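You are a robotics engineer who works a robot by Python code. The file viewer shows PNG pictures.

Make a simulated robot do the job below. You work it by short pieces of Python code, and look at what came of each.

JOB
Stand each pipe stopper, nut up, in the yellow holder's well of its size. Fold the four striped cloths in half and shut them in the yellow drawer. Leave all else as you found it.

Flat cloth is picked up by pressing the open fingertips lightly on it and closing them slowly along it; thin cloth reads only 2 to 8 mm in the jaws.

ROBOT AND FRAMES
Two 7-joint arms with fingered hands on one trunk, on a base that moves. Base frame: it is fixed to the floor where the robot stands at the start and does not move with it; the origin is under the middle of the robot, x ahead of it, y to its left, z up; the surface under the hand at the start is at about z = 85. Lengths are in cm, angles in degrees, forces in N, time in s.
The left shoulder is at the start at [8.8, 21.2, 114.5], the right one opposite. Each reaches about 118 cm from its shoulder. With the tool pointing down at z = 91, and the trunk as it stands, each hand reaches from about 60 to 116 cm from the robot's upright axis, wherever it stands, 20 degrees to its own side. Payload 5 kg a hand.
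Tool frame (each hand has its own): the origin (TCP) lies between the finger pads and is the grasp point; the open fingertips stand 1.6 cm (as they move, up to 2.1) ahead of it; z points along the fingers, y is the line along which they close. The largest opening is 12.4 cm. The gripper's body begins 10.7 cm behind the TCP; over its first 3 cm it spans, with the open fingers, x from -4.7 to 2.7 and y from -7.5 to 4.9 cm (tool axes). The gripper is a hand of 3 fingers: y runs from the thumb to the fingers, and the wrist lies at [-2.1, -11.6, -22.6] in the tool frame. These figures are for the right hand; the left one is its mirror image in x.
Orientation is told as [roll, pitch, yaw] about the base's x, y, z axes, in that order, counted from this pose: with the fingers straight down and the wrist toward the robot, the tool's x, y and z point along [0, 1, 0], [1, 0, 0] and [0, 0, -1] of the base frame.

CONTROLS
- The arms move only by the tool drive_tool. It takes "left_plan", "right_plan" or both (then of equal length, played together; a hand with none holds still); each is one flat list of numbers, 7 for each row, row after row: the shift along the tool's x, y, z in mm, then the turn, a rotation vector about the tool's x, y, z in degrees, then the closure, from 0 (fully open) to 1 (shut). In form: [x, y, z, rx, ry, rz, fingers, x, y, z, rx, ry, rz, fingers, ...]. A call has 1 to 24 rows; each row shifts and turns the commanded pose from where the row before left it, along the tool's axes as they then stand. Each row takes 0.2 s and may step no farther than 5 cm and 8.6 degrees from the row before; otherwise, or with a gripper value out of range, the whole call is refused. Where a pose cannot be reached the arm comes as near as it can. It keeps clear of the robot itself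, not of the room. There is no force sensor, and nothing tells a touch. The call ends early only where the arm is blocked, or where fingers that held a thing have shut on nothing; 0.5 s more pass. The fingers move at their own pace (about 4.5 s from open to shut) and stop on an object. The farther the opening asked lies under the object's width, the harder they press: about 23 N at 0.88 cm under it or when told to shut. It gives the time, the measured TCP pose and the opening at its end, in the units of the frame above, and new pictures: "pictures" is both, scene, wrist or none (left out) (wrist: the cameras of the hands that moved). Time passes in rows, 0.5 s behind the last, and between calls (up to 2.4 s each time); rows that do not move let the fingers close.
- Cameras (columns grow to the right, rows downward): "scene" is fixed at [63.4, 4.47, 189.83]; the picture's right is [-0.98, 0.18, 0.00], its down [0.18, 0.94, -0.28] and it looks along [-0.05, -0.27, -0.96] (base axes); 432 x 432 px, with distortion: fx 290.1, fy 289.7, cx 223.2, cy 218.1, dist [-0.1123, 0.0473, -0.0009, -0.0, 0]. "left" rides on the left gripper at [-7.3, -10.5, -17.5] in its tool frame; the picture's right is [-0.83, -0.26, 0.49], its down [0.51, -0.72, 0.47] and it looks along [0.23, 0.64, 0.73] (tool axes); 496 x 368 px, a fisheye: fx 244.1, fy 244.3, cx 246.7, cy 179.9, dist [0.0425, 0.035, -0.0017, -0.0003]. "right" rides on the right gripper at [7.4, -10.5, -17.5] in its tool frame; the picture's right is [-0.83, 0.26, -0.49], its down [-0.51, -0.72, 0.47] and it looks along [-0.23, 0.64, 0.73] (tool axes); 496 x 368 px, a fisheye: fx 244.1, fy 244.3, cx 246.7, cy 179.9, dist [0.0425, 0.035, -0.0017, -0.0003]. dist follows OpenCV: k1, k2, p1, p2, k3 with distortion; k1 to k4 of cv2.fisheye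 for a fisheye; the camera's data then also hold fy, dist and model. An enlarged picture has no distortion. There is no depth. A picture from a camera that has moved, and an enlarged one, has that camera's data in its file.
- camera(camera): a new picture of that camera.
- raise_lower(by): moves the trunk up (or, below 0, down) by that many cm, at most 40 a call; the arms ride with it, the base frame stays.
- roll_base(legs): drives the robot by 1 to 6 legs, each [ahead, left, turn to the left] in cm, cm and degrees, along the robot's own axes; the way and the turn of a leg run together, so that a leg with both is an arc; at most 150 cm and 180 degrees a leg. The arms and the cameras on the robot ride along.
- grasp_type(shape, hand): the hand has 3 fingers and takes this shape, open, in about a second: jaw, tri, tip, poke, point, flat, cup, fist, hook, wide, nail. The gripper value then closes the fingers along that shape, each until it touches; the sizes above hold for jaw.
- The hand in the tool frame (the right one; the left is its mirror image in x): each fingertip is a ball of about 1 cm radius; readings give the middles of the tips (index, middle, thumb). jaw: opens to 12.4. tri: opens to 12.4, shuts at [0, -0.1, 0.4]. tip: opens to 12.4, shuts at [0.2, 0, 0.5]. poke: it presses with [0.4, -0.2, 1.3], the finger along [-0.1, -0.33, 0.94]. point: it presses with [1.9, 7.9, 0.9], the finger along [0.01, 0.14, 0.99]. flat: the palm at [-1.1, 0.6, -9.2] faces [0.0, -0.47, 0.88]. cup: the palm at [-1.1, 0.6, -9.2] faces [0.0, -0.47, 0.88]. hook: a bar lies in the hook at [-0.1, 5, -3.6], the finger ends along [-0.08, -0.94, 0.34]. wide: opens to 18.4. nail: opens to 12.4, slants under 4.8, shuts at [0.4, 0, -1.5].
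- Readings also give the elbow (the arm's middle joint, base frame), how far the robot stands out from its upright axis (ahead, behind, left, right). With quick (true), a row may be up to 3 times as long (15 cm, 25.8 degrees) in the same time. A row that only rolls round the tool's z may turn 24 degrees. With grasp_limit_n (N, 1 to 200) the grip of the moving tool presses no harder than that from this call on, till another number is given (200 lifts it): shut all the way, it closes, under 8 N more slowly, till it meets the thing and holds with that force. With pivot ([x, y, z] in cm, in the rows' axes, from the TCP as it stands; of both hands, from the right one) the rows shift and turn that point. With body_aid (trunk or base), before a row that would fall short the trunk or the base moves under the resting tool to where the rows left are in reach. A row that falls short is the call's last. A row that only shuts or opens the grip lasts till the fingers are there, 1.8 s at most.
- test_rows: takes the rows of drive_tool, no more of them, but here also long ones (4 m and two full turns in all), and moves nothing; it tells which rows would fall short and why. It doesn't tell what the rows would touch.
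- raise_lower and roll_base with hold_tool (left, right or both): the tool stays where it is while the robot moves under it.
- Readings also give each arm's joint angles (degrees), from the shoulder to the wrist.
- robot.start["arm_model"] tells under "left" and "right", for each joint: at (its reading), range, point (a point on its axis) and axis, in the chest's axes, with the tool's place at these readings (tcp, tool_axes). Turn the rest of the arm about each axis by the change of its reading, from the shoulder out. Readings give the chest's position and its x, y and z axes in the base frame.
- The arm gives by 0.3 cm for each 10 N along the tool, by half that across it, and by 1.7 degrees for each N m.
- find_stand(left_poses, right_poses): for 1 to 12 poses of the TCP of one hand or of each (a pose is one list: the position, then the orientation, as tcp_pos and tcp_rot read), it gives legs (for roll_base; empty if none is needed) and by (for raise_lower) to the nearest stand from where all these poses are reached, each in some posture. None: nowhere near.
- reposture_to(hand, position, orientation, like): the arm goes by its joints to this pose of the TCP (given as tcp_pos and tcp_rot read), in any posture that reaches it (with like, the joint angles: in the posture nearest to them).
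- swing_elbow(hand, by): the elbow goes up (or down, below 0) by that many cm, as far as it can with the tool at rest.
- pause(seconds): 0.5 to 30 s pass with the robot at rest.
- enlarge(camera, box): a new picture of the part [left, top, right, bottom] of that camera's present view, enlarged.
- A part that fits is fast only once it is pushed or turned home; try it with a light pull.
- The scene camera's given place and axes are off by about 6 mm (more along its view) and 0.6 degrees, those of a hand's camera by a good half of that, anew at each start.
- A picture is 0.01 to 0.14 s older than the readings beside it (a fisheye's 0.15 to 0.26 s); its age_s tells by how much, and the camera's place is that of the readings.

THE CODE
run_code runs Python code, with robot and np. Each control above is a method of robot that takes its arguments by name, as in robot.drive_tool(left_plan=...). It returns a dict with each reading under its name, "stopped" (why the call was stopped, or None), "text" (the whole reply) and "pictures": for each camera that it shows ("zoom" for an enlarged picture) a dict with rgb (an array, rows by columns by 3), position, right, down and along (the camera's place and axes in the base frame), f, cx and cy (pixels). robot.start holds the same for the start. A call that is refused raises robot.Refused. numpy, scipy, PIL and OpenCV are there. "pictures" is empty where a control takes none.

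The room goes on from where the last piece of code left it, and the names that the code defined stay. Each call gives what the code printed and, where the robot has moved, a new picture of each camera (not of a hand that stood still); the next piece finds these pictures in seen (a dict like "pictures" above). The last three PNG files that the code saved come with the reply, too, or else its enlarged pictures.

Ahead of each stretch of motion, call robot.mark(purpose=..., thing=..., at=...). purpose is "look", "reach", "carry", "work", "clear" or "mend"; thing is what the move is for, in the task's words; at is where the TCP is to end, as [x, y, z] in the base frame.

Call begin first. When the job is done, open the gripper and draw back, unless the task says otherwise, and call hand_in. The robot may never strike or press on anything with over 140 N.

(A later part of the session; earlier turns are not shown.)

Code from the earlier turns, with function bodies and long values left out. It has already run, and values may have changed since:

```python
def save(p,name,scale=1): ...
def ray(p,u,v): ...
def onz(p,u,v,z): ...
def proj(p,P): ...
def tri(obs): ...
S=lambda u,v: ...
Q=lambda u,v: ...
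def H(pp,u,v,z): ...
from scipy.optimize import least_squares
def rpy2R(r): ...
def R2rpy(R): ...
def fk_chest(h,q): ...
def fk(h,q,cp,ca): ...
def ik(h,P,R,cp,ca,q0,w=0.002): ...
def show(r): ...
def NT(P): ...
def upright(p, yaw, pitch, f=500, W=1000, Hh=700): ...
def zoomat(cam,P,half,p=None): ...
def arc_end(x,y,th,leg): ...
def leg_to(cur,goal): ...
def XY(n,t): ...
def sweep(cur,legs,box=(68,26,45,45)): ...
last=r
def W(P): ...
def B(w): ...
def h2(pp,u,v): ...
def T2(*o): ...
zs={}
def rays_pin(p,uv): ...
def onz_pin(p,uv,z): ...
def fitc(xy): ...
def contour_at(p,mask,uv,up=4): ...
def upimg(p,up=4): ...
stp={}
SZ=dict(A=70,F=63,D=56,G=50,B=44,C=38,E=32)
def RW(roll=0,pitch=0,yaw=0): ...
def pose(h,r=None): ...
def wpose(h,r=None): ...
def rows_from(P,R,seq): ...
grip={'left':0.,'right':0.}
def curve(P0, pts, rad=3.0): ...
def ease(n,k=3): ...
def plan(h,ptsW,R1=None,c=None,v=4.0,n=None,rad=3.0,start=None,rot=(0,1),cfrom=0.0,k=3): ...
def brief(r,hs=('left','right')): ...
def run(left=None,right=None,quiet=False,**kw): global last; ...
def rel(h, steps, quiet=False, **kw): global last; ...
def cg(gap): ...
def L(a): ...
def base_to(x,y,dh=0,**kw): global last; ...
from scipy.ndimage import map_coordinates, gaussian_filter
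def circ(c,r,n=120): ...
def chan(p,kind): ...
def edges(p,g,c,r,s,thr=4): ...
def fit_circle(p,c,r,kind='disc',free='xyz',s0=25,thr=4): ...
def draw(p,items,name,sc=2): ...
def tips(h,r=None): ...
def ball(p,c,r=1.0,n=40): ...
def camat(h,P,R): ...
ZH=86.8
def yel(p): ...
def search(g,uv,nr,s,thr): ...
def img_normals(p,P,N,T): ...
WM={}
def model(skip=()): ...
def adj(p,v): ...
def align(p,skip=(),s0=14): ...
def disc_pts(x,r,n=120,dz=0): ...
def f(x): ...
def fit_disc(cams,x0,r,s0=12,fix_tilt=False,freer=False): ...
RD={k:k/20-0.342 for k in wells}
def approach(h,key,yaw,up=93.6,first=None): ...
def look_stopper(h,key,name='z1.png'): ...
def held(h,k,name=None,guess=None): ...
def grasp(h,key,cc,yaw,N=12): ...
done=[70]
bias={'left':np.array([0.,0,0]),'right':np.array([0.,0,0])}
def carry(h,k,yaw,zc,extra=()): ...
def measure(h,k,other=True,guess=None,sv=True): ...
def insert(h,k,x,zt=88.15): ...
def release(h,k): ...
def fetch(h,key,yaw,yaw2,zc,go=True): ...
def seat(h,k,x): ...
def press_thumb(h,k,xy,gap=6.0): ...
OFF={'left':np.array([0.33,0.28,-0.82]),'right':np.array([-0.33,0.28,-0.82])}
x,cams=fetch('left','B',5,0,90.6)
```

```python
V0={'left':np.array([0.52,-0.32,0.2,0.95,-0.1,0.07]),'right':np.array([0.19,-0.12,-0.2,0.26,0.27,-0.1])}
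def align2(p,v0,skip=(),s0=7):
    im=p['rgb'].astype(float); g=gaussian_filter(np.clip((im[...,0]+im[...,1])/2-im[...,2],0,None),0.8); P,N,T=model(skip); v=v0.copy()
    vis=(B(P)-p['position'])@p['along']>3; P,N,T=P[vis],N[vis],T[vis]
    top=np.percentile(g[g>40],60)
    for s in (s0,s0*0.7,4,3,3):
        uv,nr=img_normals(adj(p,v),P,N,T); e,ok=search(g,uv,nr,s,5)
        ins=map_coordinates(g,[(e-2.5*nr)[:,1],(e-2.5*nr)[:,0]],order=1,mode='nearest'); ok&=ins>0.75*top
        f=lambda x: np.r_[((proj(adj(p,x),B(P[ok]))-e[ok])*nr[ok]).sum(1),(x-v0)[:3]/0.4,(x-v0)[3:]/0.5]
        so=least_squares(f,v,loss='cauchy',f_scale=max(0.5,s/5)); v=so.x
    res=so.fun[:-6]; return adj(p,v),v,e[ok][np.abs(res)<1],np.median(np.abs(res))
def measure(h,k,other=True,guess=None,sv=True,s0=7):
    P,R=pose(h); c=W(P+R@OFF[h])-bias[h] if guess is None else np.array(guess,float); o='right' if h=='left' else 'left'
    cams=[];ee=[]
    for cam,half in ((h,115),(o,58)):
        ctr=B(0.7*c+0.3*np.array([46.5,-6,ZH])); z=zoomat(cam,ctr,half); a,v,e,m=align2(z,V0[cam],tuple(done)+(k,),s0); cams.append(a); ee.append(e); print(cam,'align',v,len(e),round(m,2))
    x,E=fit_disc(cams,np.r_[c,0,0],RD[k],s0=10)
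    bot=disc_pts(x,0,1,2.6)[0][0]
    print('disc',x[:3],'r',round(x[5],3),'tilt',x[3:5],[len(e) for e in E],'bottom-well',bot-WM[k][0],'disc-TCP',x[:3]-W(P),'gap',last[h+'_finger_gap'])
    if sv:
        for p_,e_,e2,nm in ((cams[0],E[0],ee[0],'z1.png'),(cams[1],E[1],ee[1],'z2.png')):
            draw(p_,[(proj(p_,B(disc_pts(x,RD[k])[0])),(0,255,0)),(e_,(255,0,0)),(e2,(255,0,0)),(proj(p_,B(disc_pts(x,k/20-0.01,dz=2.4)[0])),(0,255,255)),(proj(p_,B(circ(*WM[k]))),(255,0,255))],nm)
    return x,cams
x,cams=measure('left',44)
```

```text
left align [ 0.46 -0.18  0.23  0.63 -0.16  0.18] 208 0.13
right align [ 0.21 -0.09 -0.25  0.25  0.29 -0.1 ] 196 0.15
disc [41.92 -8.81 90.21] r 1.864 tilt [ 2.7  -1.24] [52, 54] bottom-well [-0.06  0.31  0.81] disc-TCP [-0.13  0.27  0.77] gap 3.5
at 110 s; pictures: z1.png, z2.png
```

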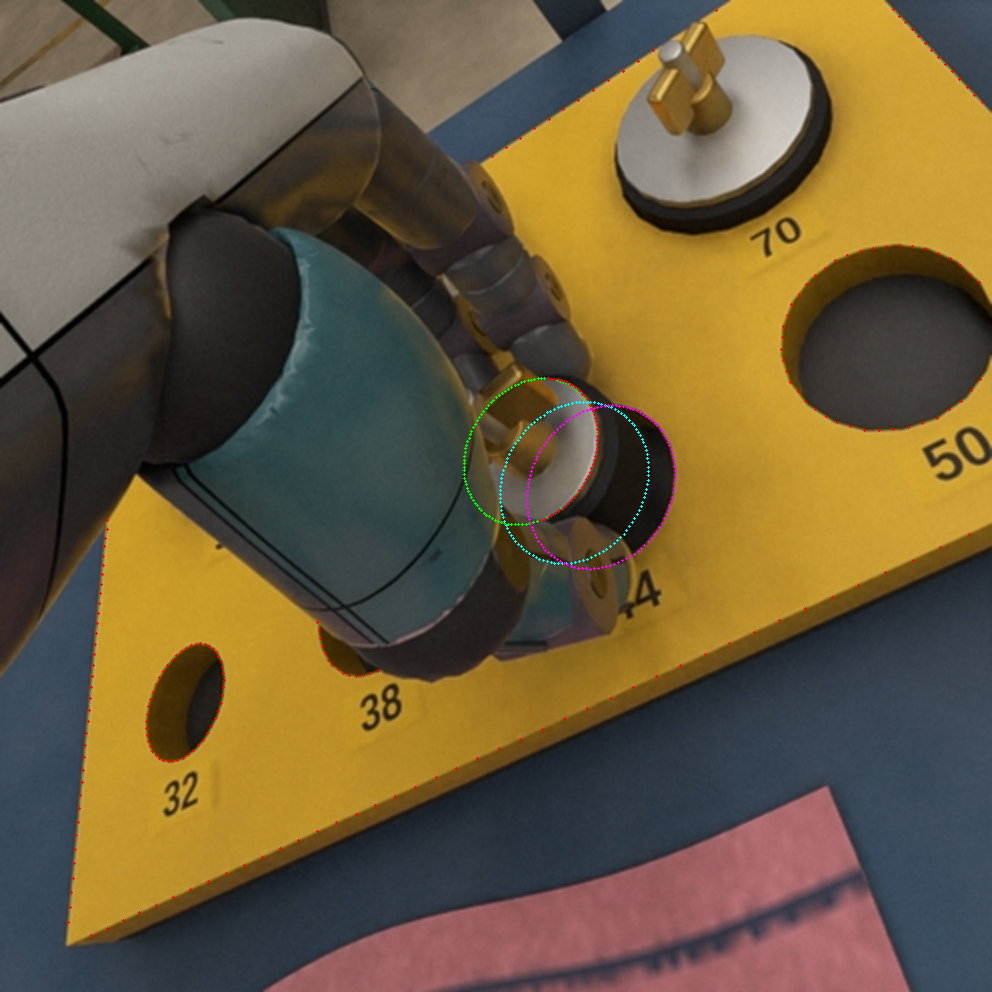

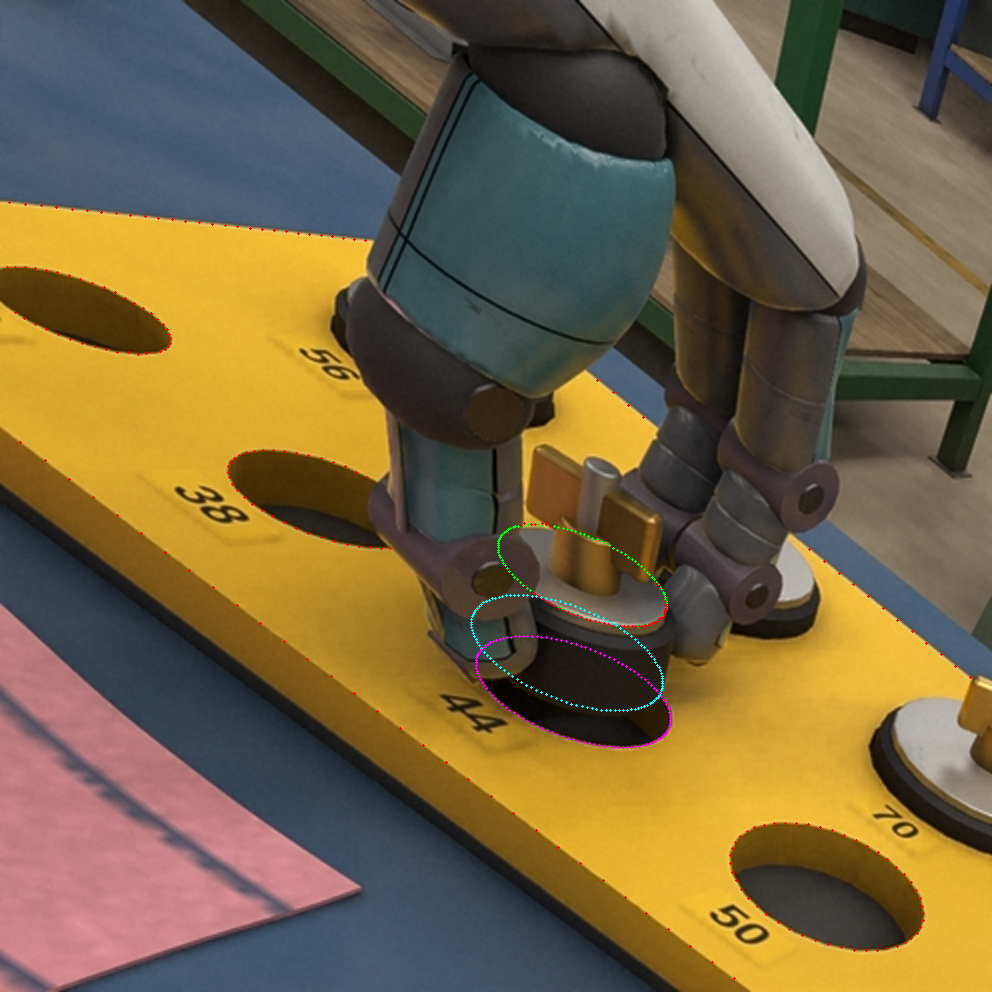

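```python
def offs(k,x): return disc_pts(x,0,1,1.5)[0][0][:2]-WM[k][0][:2]
def insert(h,k,x,zt=88.25):
    d=-offs(k,x); P=W(pose(h)[0]); T=np.r_[P[:2]+d,zt]
    robot.mark(purpose='carry',thing='pipe stopper %d'%k,at=L(B(T)))
    s=plan(h,[[T[0],T[1],P[2]-0.1]],v=0.5,k=1); s+=plan(h,[T],v=0.4,start=s[-1][:2],k=1)
    run(**{h:s}); print('aim',T); return T
def seat(h,k,x,zt=88.25):
    dz=W(pose(h)[0])[2]-zt
    insert(h,k,x,zt)
    x,cams=measure(h,k,guess=[*WM[k][0][:2],x[2]-dz+0.05])
    off=offs(k,x); print('off',off)
    assert np.linalg.norm(off)<0.09 and np.abs(x[3:5]).max()<4 and x[2]<89.35,'not centred'
    x,cams=release(h,k)
    assert x[2]<88.15 and np.abs(x[3:5]).max()<3.5,'not seated'
    done.append(k)
seat('left',44,x)
```

```text
left W [42.12 -9.4  88.33] [ 0.2 -0.1  0.1] gap 3.53 elbow [  2.  26. 103.] t 110.8
aim [42.13 -9.34 88.25]
left align [ 0.46 -0.31  0.25  0.74 -0.06  0.19] 200 0.14
right align [ 0.19 -0.12 -0.16  0.27  0.35 -0.08] 195 0.14
disc [41.98 -9.09 89.2 ] r 1.86 tilt [1.33 0.43] [52, 53] bottom-well [-0.07 -0.03 -0.19] disc-TCP [-0.14  0.32  0.87] gap 3.53
off [-0.06 -0.05]
left W [42.1 -9.4 88.3] [ 0.2 -0.1  0.1] gap 5.32 elbow [  2.  26. 103.] t 112.5
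left align [ 0.46 -0.33  0.1   0.75 -0.08  0.18] 199 0.15
right align [ 0.18 -0.13 -0.22  0.26  0.32 -0.08] 196 0.13
disc [41.97 -9.08 87.97] r 1.872 tilt [ 0.24 -0.57] [76, 72] bottom-well [-0.04 -0.07 -1.43] disc-TCP [-0.13  0.32 -0.33] gap 5.32
at 112 s; pictures: scene, left, z1.png, z2.png
```

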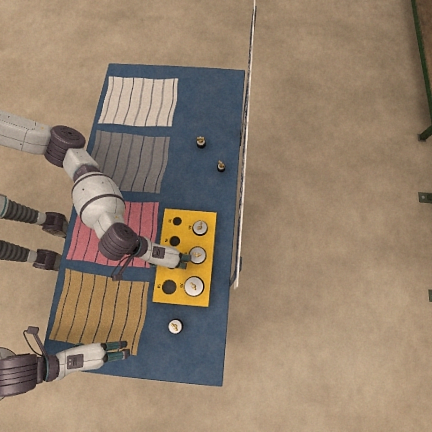

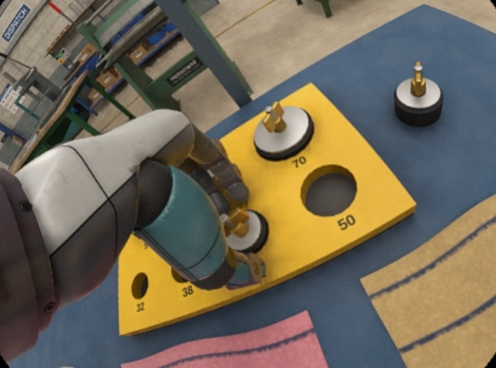

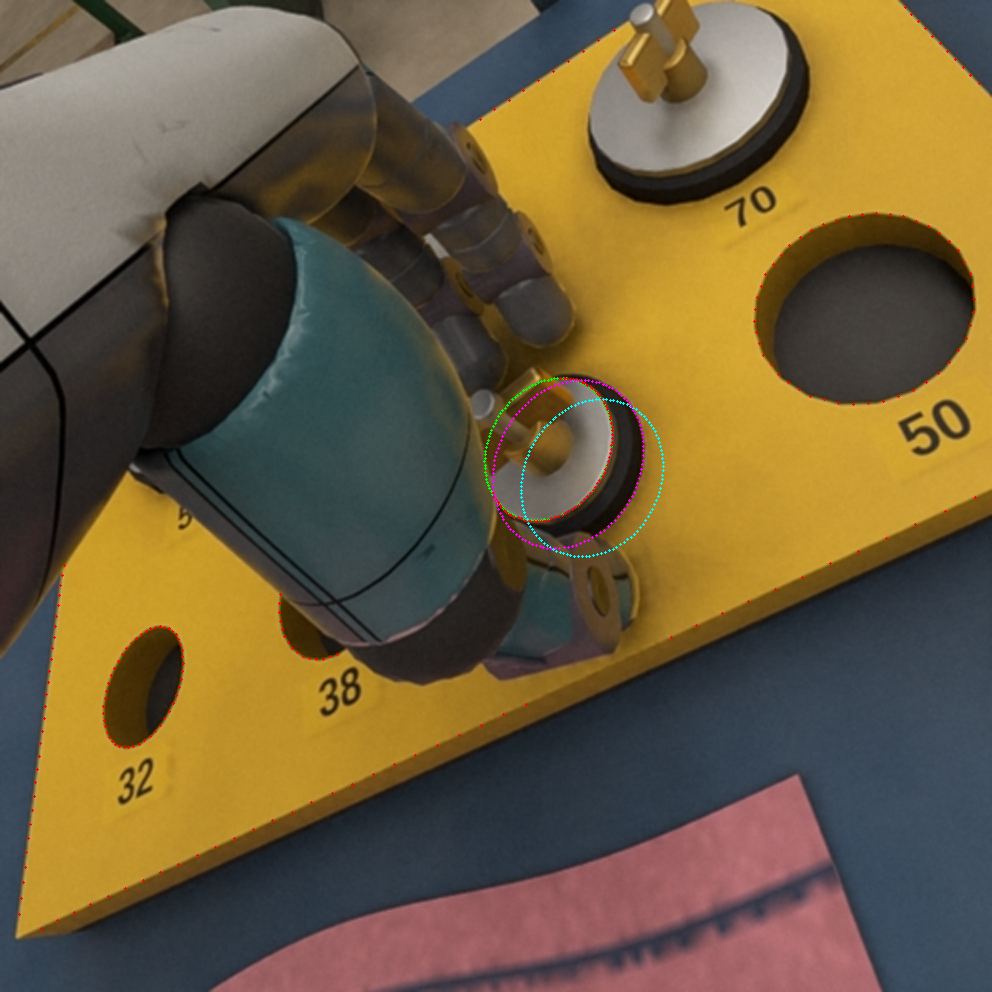

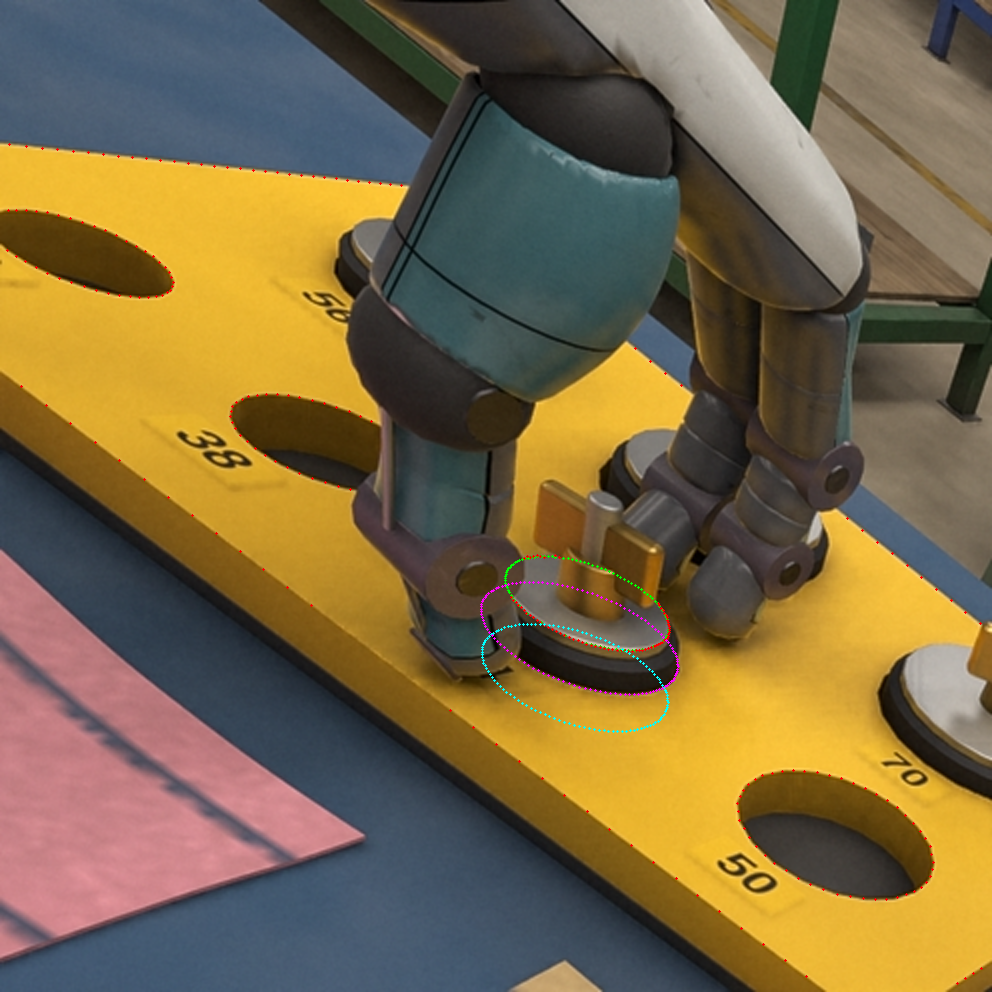

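```python
stp['C']['c']=np.array([47.62,39.92]); stp['E']['c']=np.array([56.57,29.68]); bias['left']=np.array([0.38,0.0,0])
def fetch(h,key,yaw,yaw2,zc,go=True,zd=87.27,pred=(0.35,0.33),N=10):
    k=SZ[key]; c=stp[key]['c']
    if go: run(**{h:approach(h,key,yaw)})
    z=zoomat(h,B([*c,87.5]),int(k*0.42+22))
    x,E=fit_disc([z],np.r_[c+pred,zd,0,0],RD[k],s0=22,fix_tilt=True)
    o=W(z['position']); cc=o+(x[:3]-o)*(zd-o[2])/(x[2]-o[2]); print('fit',x,len(E[0]),'at z',cc,'vs scene',cc[:2]-c)
    draw(z,[(proj(z,B(disc_pts(x,RD[k])[0])),(0,255,0)),(E[0],(255,0,0))],'z3.png')
    assert np.linalg.norm(cc[:2]-c-pred)<0.35 and abs(x[2]-zd)<0.6 and len(E[0])>35,'check the fit'
    grasp(h,key,cc,yaw,N); g=last[h+'_finger_gap']; print(last[h+'_fingertips'])
    assert k/10-1.35<g<k/10-0.2,'check the grip'
    run(**{h:carry(h,k,yaw2,zc)})
    return measure(h,k)
x,cams=fetch('left','C',5,0,91.0)
```

```text
left W [47.75 39.76 93.45] [-0.4  0.4  4.9] gap 5.63 elbow [ -6.  53. 110.] t 115.9
fit [47.91 40.68 87.41  0.41  0.03  1.56] 77 at z [47.97 40.73 87.27] vs scene [0.35 0.81]
Traceback (most recent call last):
  File "code49", line 15, in <module>
    x,cams=fetch('left','C',5,0,91.0)
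           ~~~~~^^^^^^^^^^^^^^^^^^^^^
  File "code49", line 10, in fetch
    assert np.linalg.norm(cc[:2]-c-pred)<0.35 and abs(x[2]-zd)<0.6 and len(E[0])>35,'check the fit'
           ^^^^^^^^^^^^^^^^^^^^^^^^^^^^^^^^^^^^^^^^^^^^^^^^^^^^^^^^^^^^^^^^^^^^^^^^
AssertionError: check the fit
at 116 s; pictures: scene, left, z3.png
```

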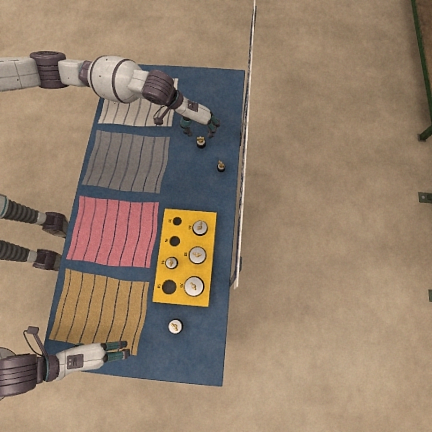

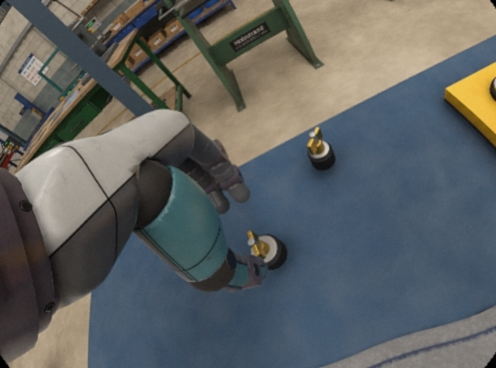

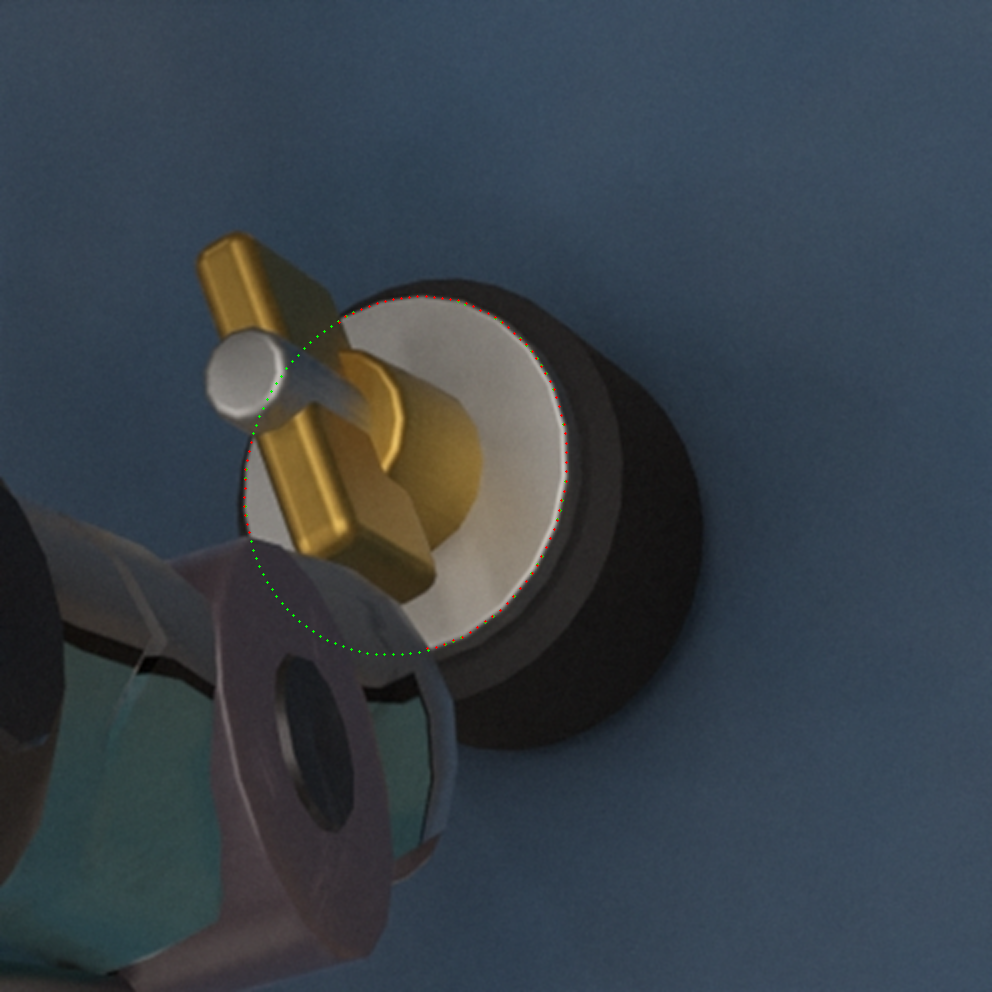

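```python
r=robot.camera(camera='left'); print([k for k in r if k!='pictures'])
if 'left_tcp_pos' in r: print(wpose('left',r))
z=zoomat('left',B([*stp['C']['c'],87.5]),38)
x,E=fit_disc([z],np.r_[47.95,40.5,87.3,0,0],RD[38],s0=22,fix_tilt=True); print(x,len(E[0]),W(z['position']))
zz=zoomat('scene',B([50,36,88]),36)
for key,k in (('C',38),('E',32)):
    print(key,fit_circle(zz,[*stp[key]['c'],87.5],RD[k],free='xy',s0=5)[:3])
print(fit_circle(zs['a'],[*stp['C']['c'],87.5],RD[38],free='xy',s0=5)[:3])
save(zz,'z1.png',2)
```

```text
['stopped', 'text', 'taken']
[47.93 40.69 87.38  0.45  0.03  1.56] 76 [ 38.09  31.6  111.05]
C (array([47.59, 40.02, 87.5 ]), 1.5579999999999998, 90)
E (array([56.6 , 29.73, 87.5 ]), 1.258, 103)
(array([47.61, 40.01, 87.5 ]), 1.5579999999999998, 90)
at 116 s; pictures: z1.png
```

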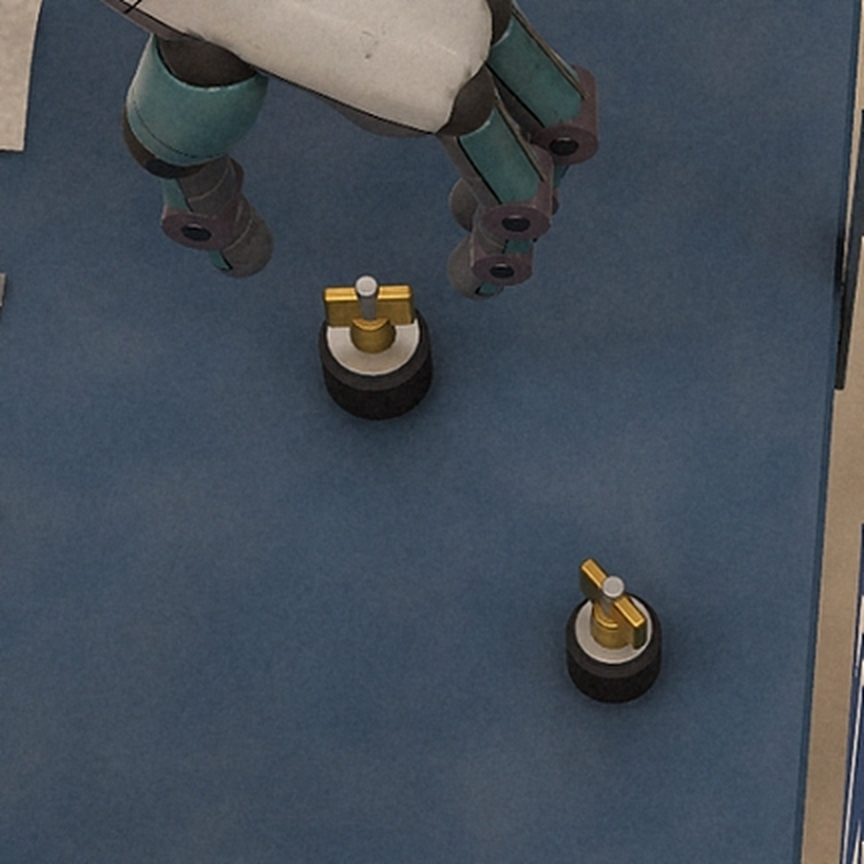

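```python
stp['E']['c']=np.array([56.6,29.73])
grasp('left','C',np.array([47.95,40.6,87.3]),5,10); g=last['left_finger_gap']; print(last['left_fingertips'])
assert 2.45<g<3.6
run(left=carry('left',38,0,91.0))
x,cams=measure('left',38)
```

```text
left W [47.68 40.22 86.48] [ 0.3 -0.1  4.9] gap 5.63 elbow [ -7.  51. 108.] t 117.2
left W [47.66 40.24 86.47] [ 0.3 -0.1  4.9] gap 3.44 elbow [ -7.  51. 108.] t 118.7
[[-0.9, 2.73, 0.53], [1.53, 2.27, 0.42], [-0.01, -2.64, 0.33]]
left W [42.15 -1.31 89.51] [-0.1 -0.1  0.1] gap 3.33 elbow [  0.  32. 103.] t 122.4
left align [ 0.46 -0.26  0.17  0.72 -0.21  0.19] 87 0.09
right align [ 0.27 -0.12 -0.22  0.29  0.26 -0.15] 135 0.09
disc [42.13 -1.29 90.21] r 1.569 tilt [-1.13 -0.42] [78, 72] bottom-well [ 0.1  -0.32  0.81] disc-TCP [-0.03  0.03  0.7 ] gap 3.33
at 122 s; pictures: scene, left, z1.png, z2.png
```

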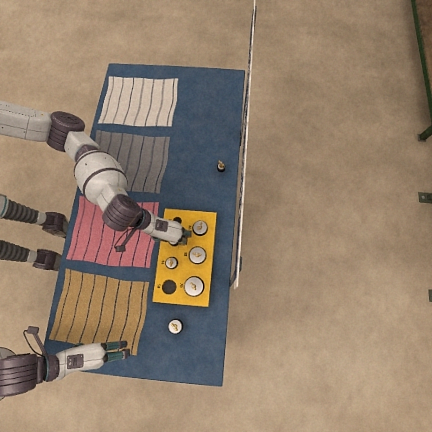

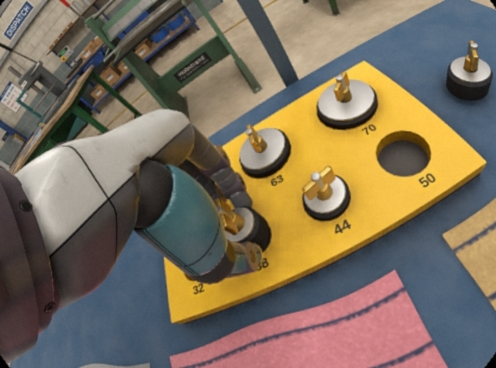

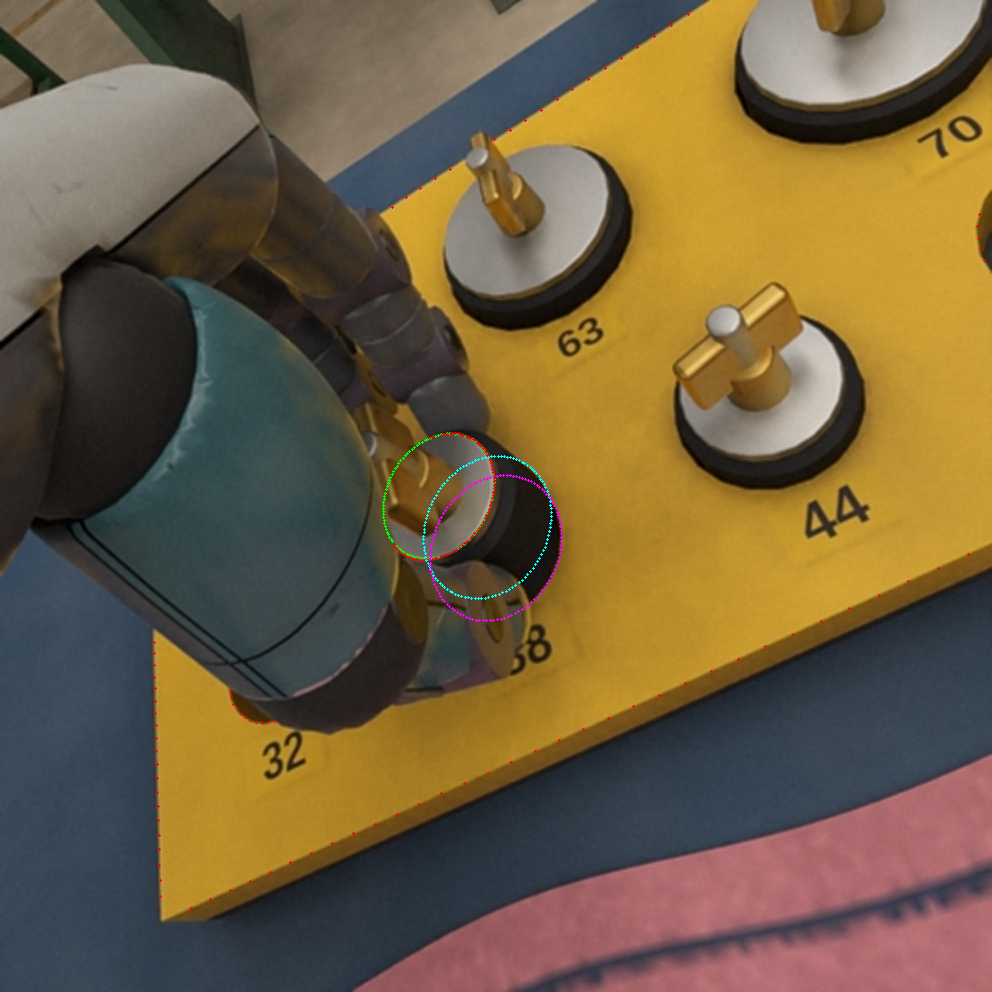

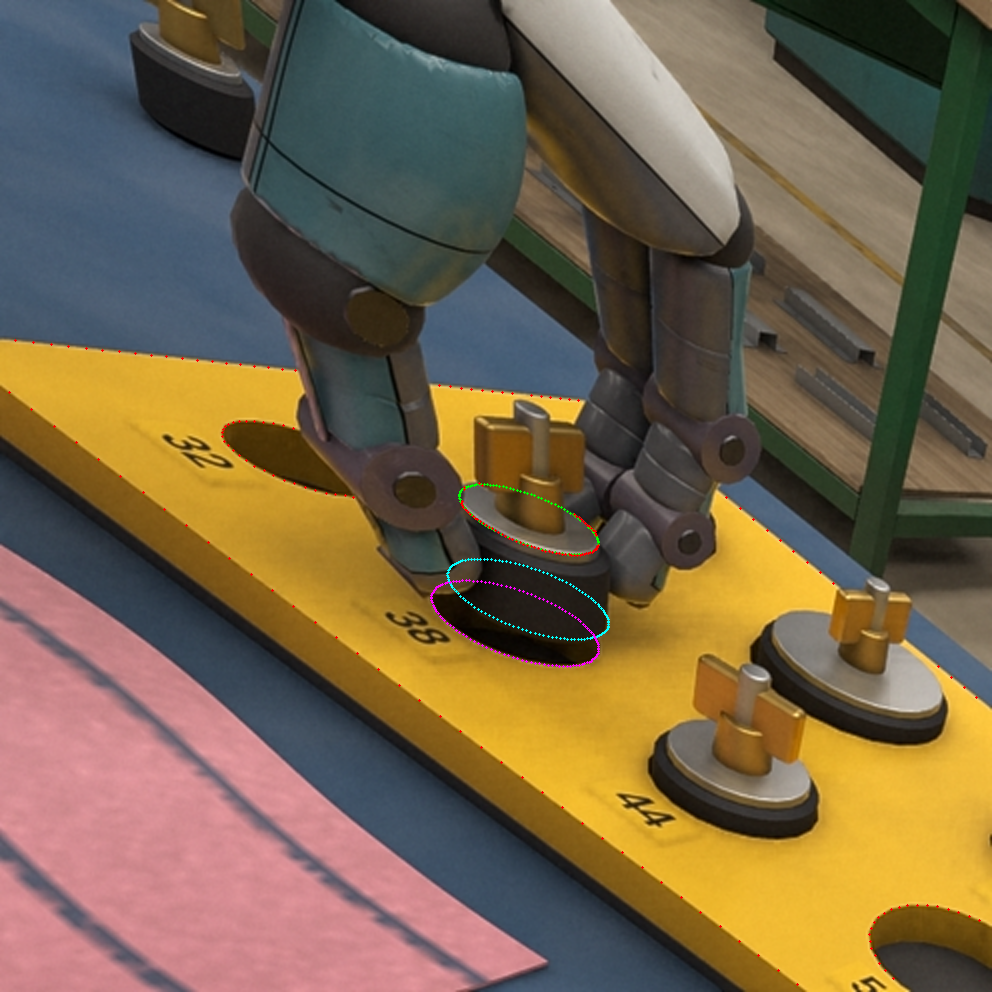

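```python
seat('left',38,x)
```

```text
left W [42.15 -1.04 88.24] [-0.1 -0.1  0.1] gap 3.33 elbow [  0.  32. 102.] t 123.4
aim [42.06 -1.01 88.25]
left align [ 0.47 -0.35  0.35  0.88 -0.01  0.13] 83 0.09
right align [ 0.24 -0.14 -0.18  0.3   0.29 -0.14] 134 0.09
disc [42.16 -0.92 89.15] r 1.578 tilt [-1.3  -0.38] [78, 74] bottom-well [ 0.13  0.03 -0.25] disc-TCP [0.01 0.12 0.91] gap 3.33
off [0.12 0.06]
Traceback (most recent call last):
  File "code52", line 2, in <module>
    seat('left',38,x)
    ~~~~^^^^^^^^^^^^^
  File "code48", line 13, in seat
    assert np.linalg.norm(off)<0.09 and np.abs(x[3:5]).max()<4 and x[2]<89.35,'not centred'
           ^^^^^^^^^^^^^^^^^^^^^^^^^^^^^^^^^^^^^^^^^^^^^^^^^^^^^^^^^^^^^^^^^^
AssertionError: not centred
at 123 s; pictures: scene, left, z1.png, z2.png
```

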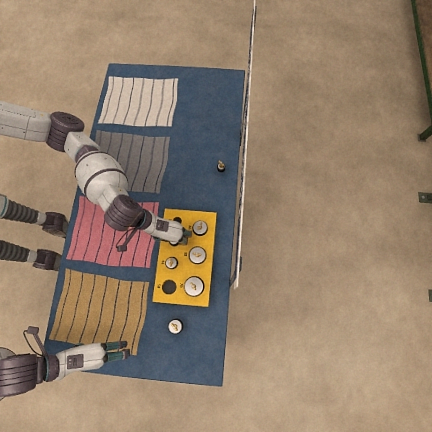

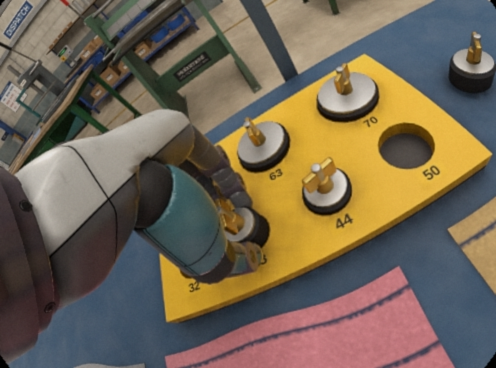

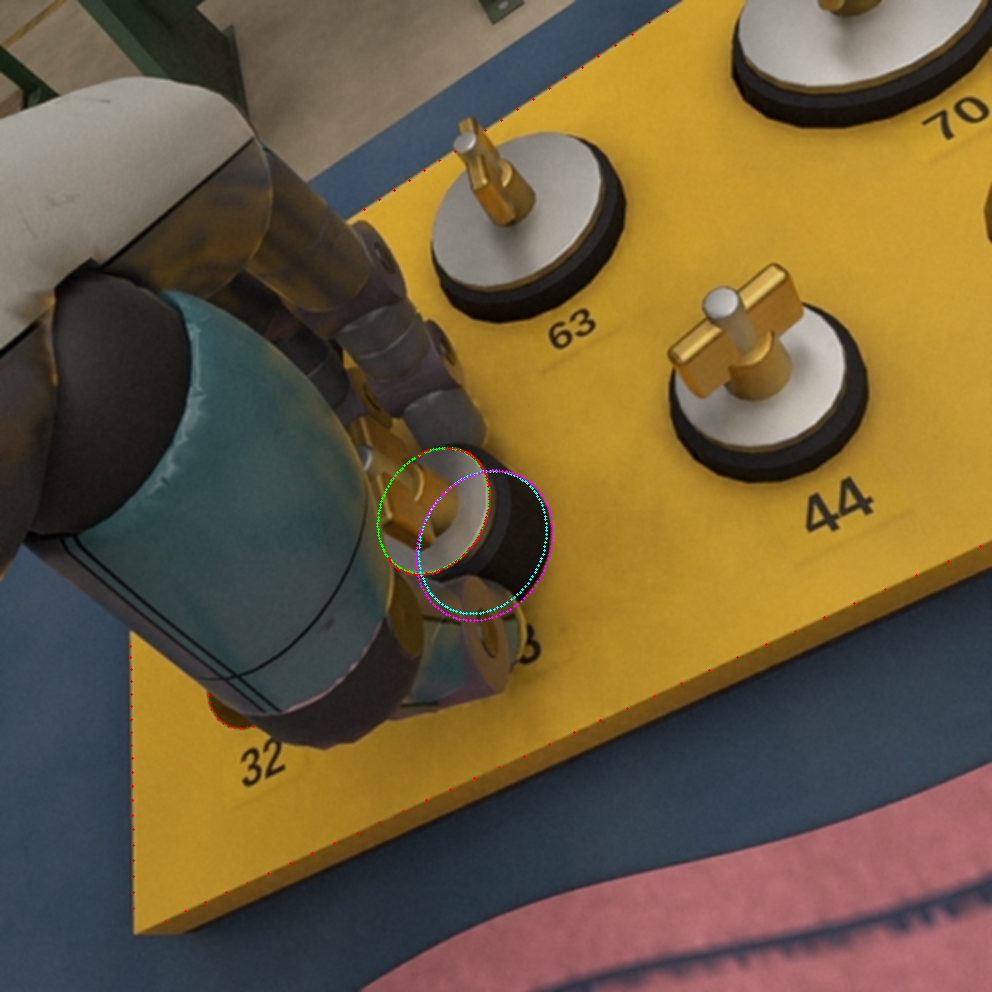

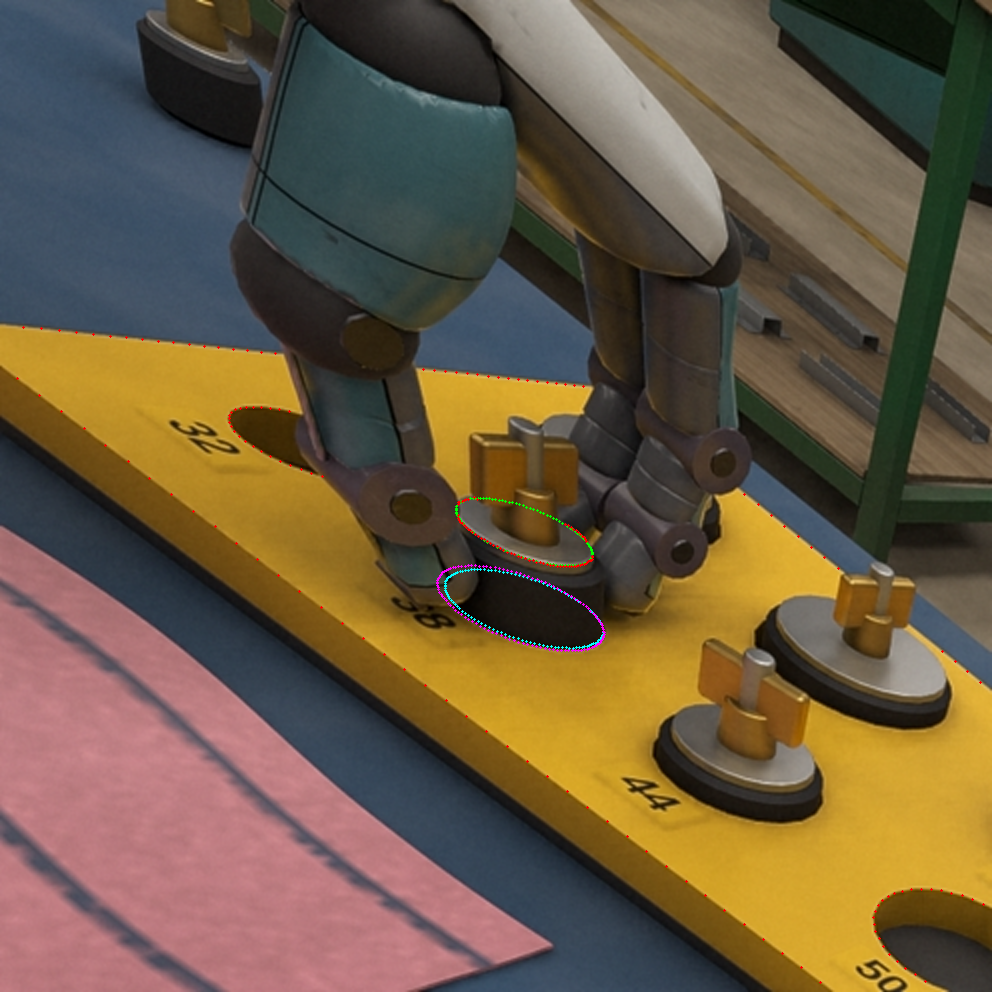

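```python
rel('left',[(-0.05,-0.05,-0.05,grip['left'])],quiet=True)
x,cams=release('left',38)
```

```text
left W [42.04 -1.16 88.27] [-0.2 -0.1  0.1] gap 4.98 elbow [  0.  32. 102.] t 125.3
left align [ 0.51 -0.34  0.13  0.79  0.07  0.16] 82 0.08
right align [ 0.25 -0.17 -0.15  0.3   0.3  -0.14] 127 0.09
disc [42.02 -1.07 87.96] r 1.585 tilt [ 0.28 -0.41] [100, 93] bottom-well [-0.   -0.05 -1.44] disc-TCP [-0.02  0.09 -0.31] gap 4.98
at 125 s; pictures: scene, left, z1.png, z2.png
```

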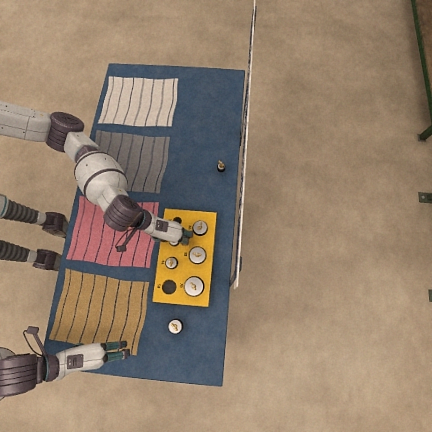

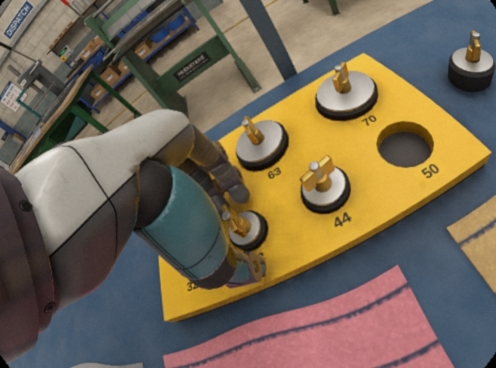

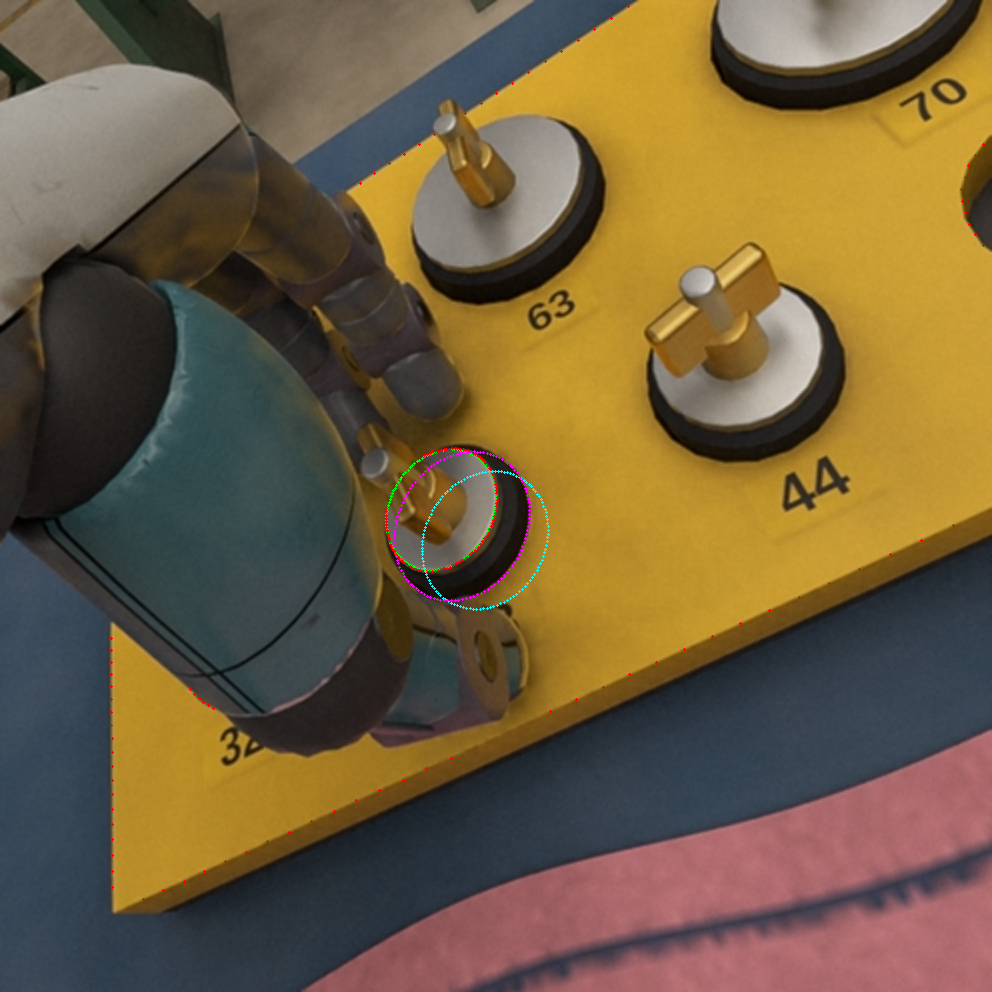

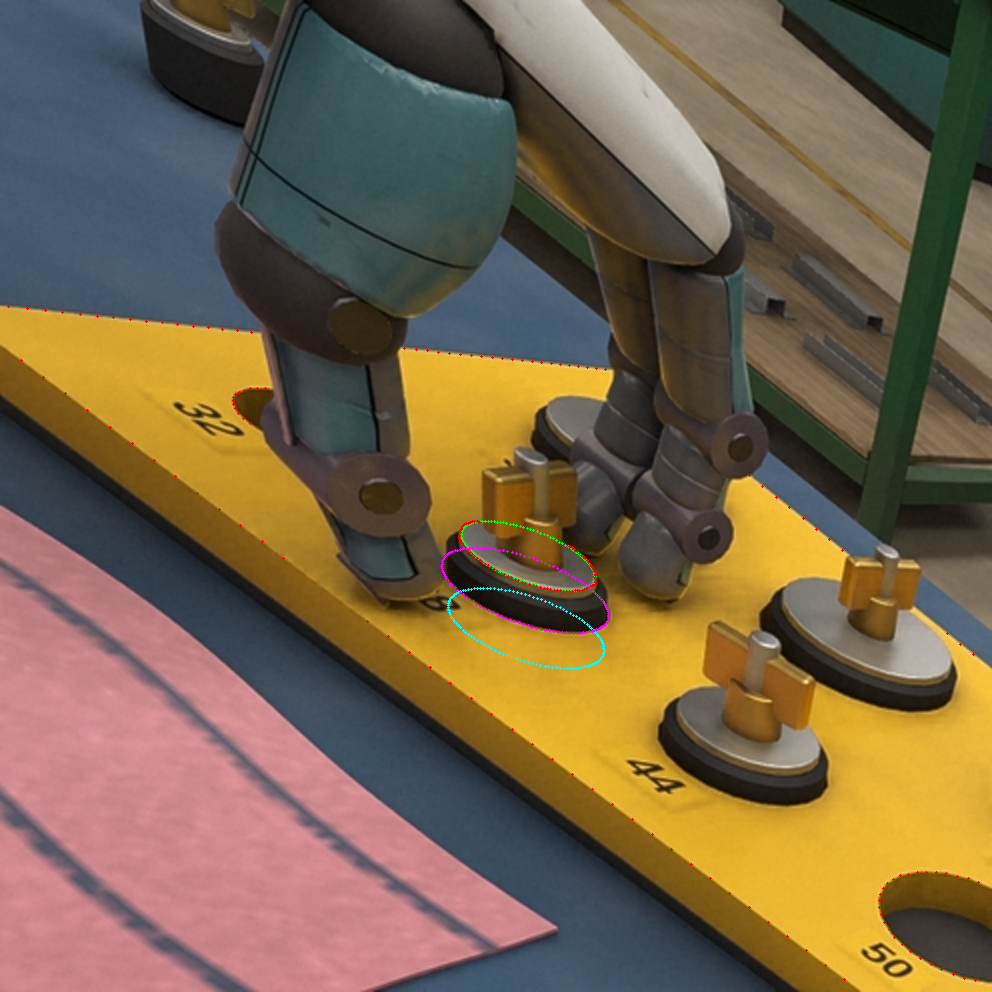

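```python
done.append(38); bias['left']=np.array([0.32,0.15,0])
x,cams=fetch('left','E',0,0,91.0,zd=87.33,pred=(0.42,0.4),N=9)
```

```text
left W [56.58 29.56 93.47] [0.  0.1 0.2] gap 4.9 elbow [  2.  43. 111.] t 128.9
fit [ 56.48  29.67  88.66   0.02 -10.83   1.26] 46 at z [57.09 30.12 87.33] vs scene [0.49 0.39]
Traceback (most recent call last):
  File "code54", line 3, in <module>
    x,cams=fetch('left','E',0,0,91.0,zd=87.33,pred=(0.42,0.4),N=9)
           ~~~~~^^^^^^^^^^^^^^^^^^^^^^^^^^^^^^^^^^^^^^^^^^^^^^^^^^
  File "code49", line 10, in fetch
    assert np.linalg.norm(cc[:2]-c-pred)<0.35 and abs(x[2]-zd)<0.6 and len(E[0])>35,'check the fit'
           ^^^^^^^^^^^^^^^^^^^^^^^^^^^^^^^^^^^^^^^^^^^^^^^^^^^^^^^^^^^^^^^^^^^^^^^^
AssertionError: check the fit
at 129 s; pictures: scene, left, z3.png
```

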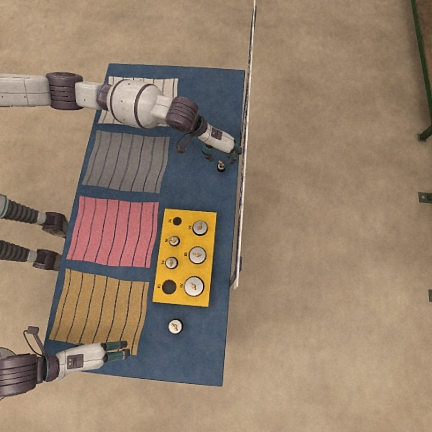

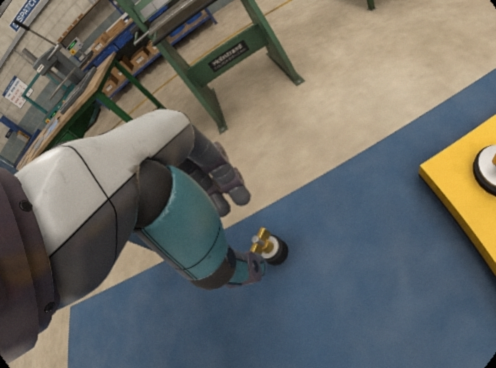

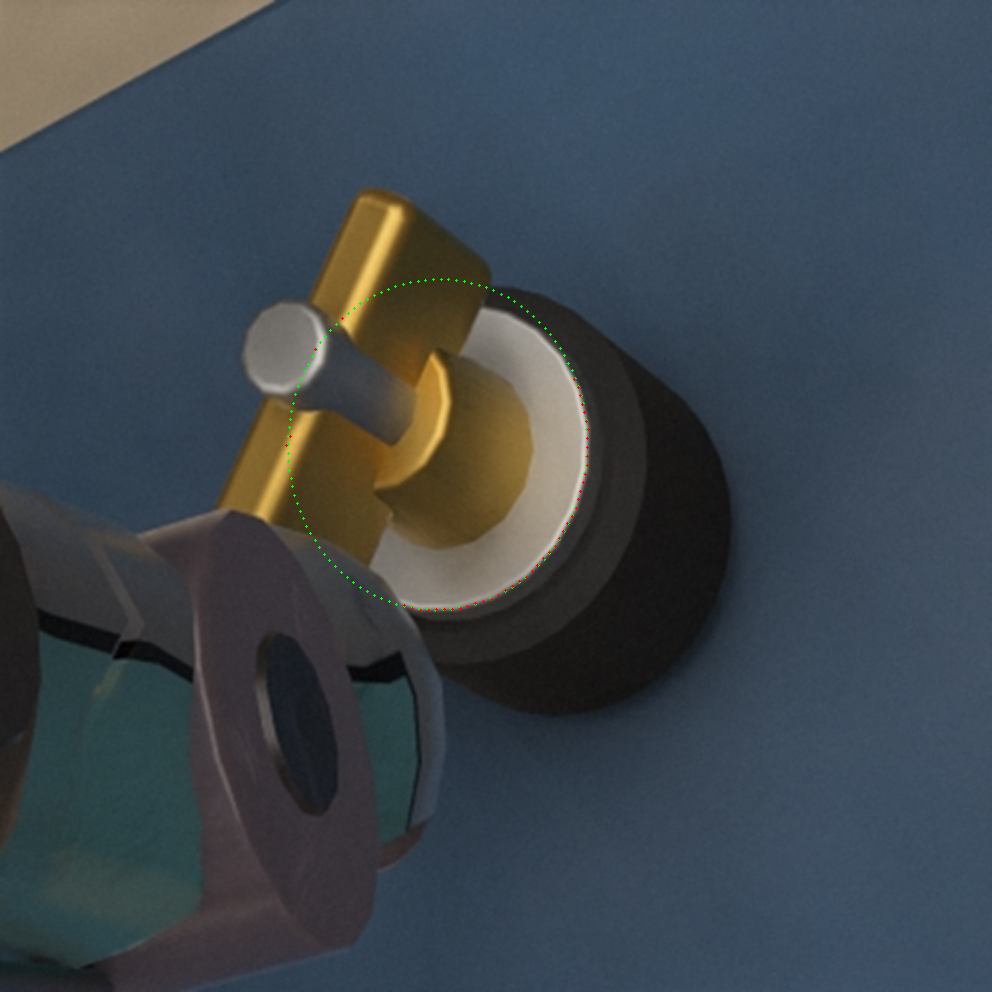

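```python
z=zoomat('left',B([*stp['E']['c'],87.5]),35)
cc,rr,n,e=fit_circle(z,[57.0,30.05,87.33],RD[32],free='xy',s0=18); print(cc,n)
draw(z,[(proj(z,B(circ(cc,RD[32]))),(0,255,0)),(e,(255,0,0))],'z3.png')
assert n>40 and np.linalg.norm(cc[:2]-[57.0,30.05])<0.3
grasp('left','E',cc,0,9); g=last['left_finger_gap']; print(last['left_fingertips'])
assert 1.9<g<3.0
run(left=carry('left',32,0,91.0))
x,cams=measure('left',32)
```

```text
[56.94 30.05 87.33] 63
left W [56.67 29.67 86.59] [ 0.   0.  -0.3] gap 4.9 elbow [  2.  41. 109.] t 130.1
left W [56.66 29.69 86.58] [ 0.   0.  -0.3] gap 2.35 elbow [  2.  41. 109.] t 131.6
[[-0.92, 2.1, 0.55], [1.51, 2.0, 0.47], [0.02, -2.39, 0.39]]
left W [42.11  6.28 89.37] [ 0.1 -0.2  0.2] gap 2.35 elbow [ -2.  37. 102.] t 134.3
left align [ 0.51 -0.36  0.23  0.71 -0.05 -0.32] 53 0.04
right align [ 0.28 -0.18 -0.17  0.33  0.3  -0.17] 80 0.05
disc [42.06  6.6  90.11] r 1.287 tilt [ 2.22 -0.18] [56, 82] bottom-well [0.01 0.22 0.71] disc-TCP [-0.05  0.32  0.74] gap 2.35
at 134 s; pictures: scene, left, z3.png, z1.png, z2.png
```

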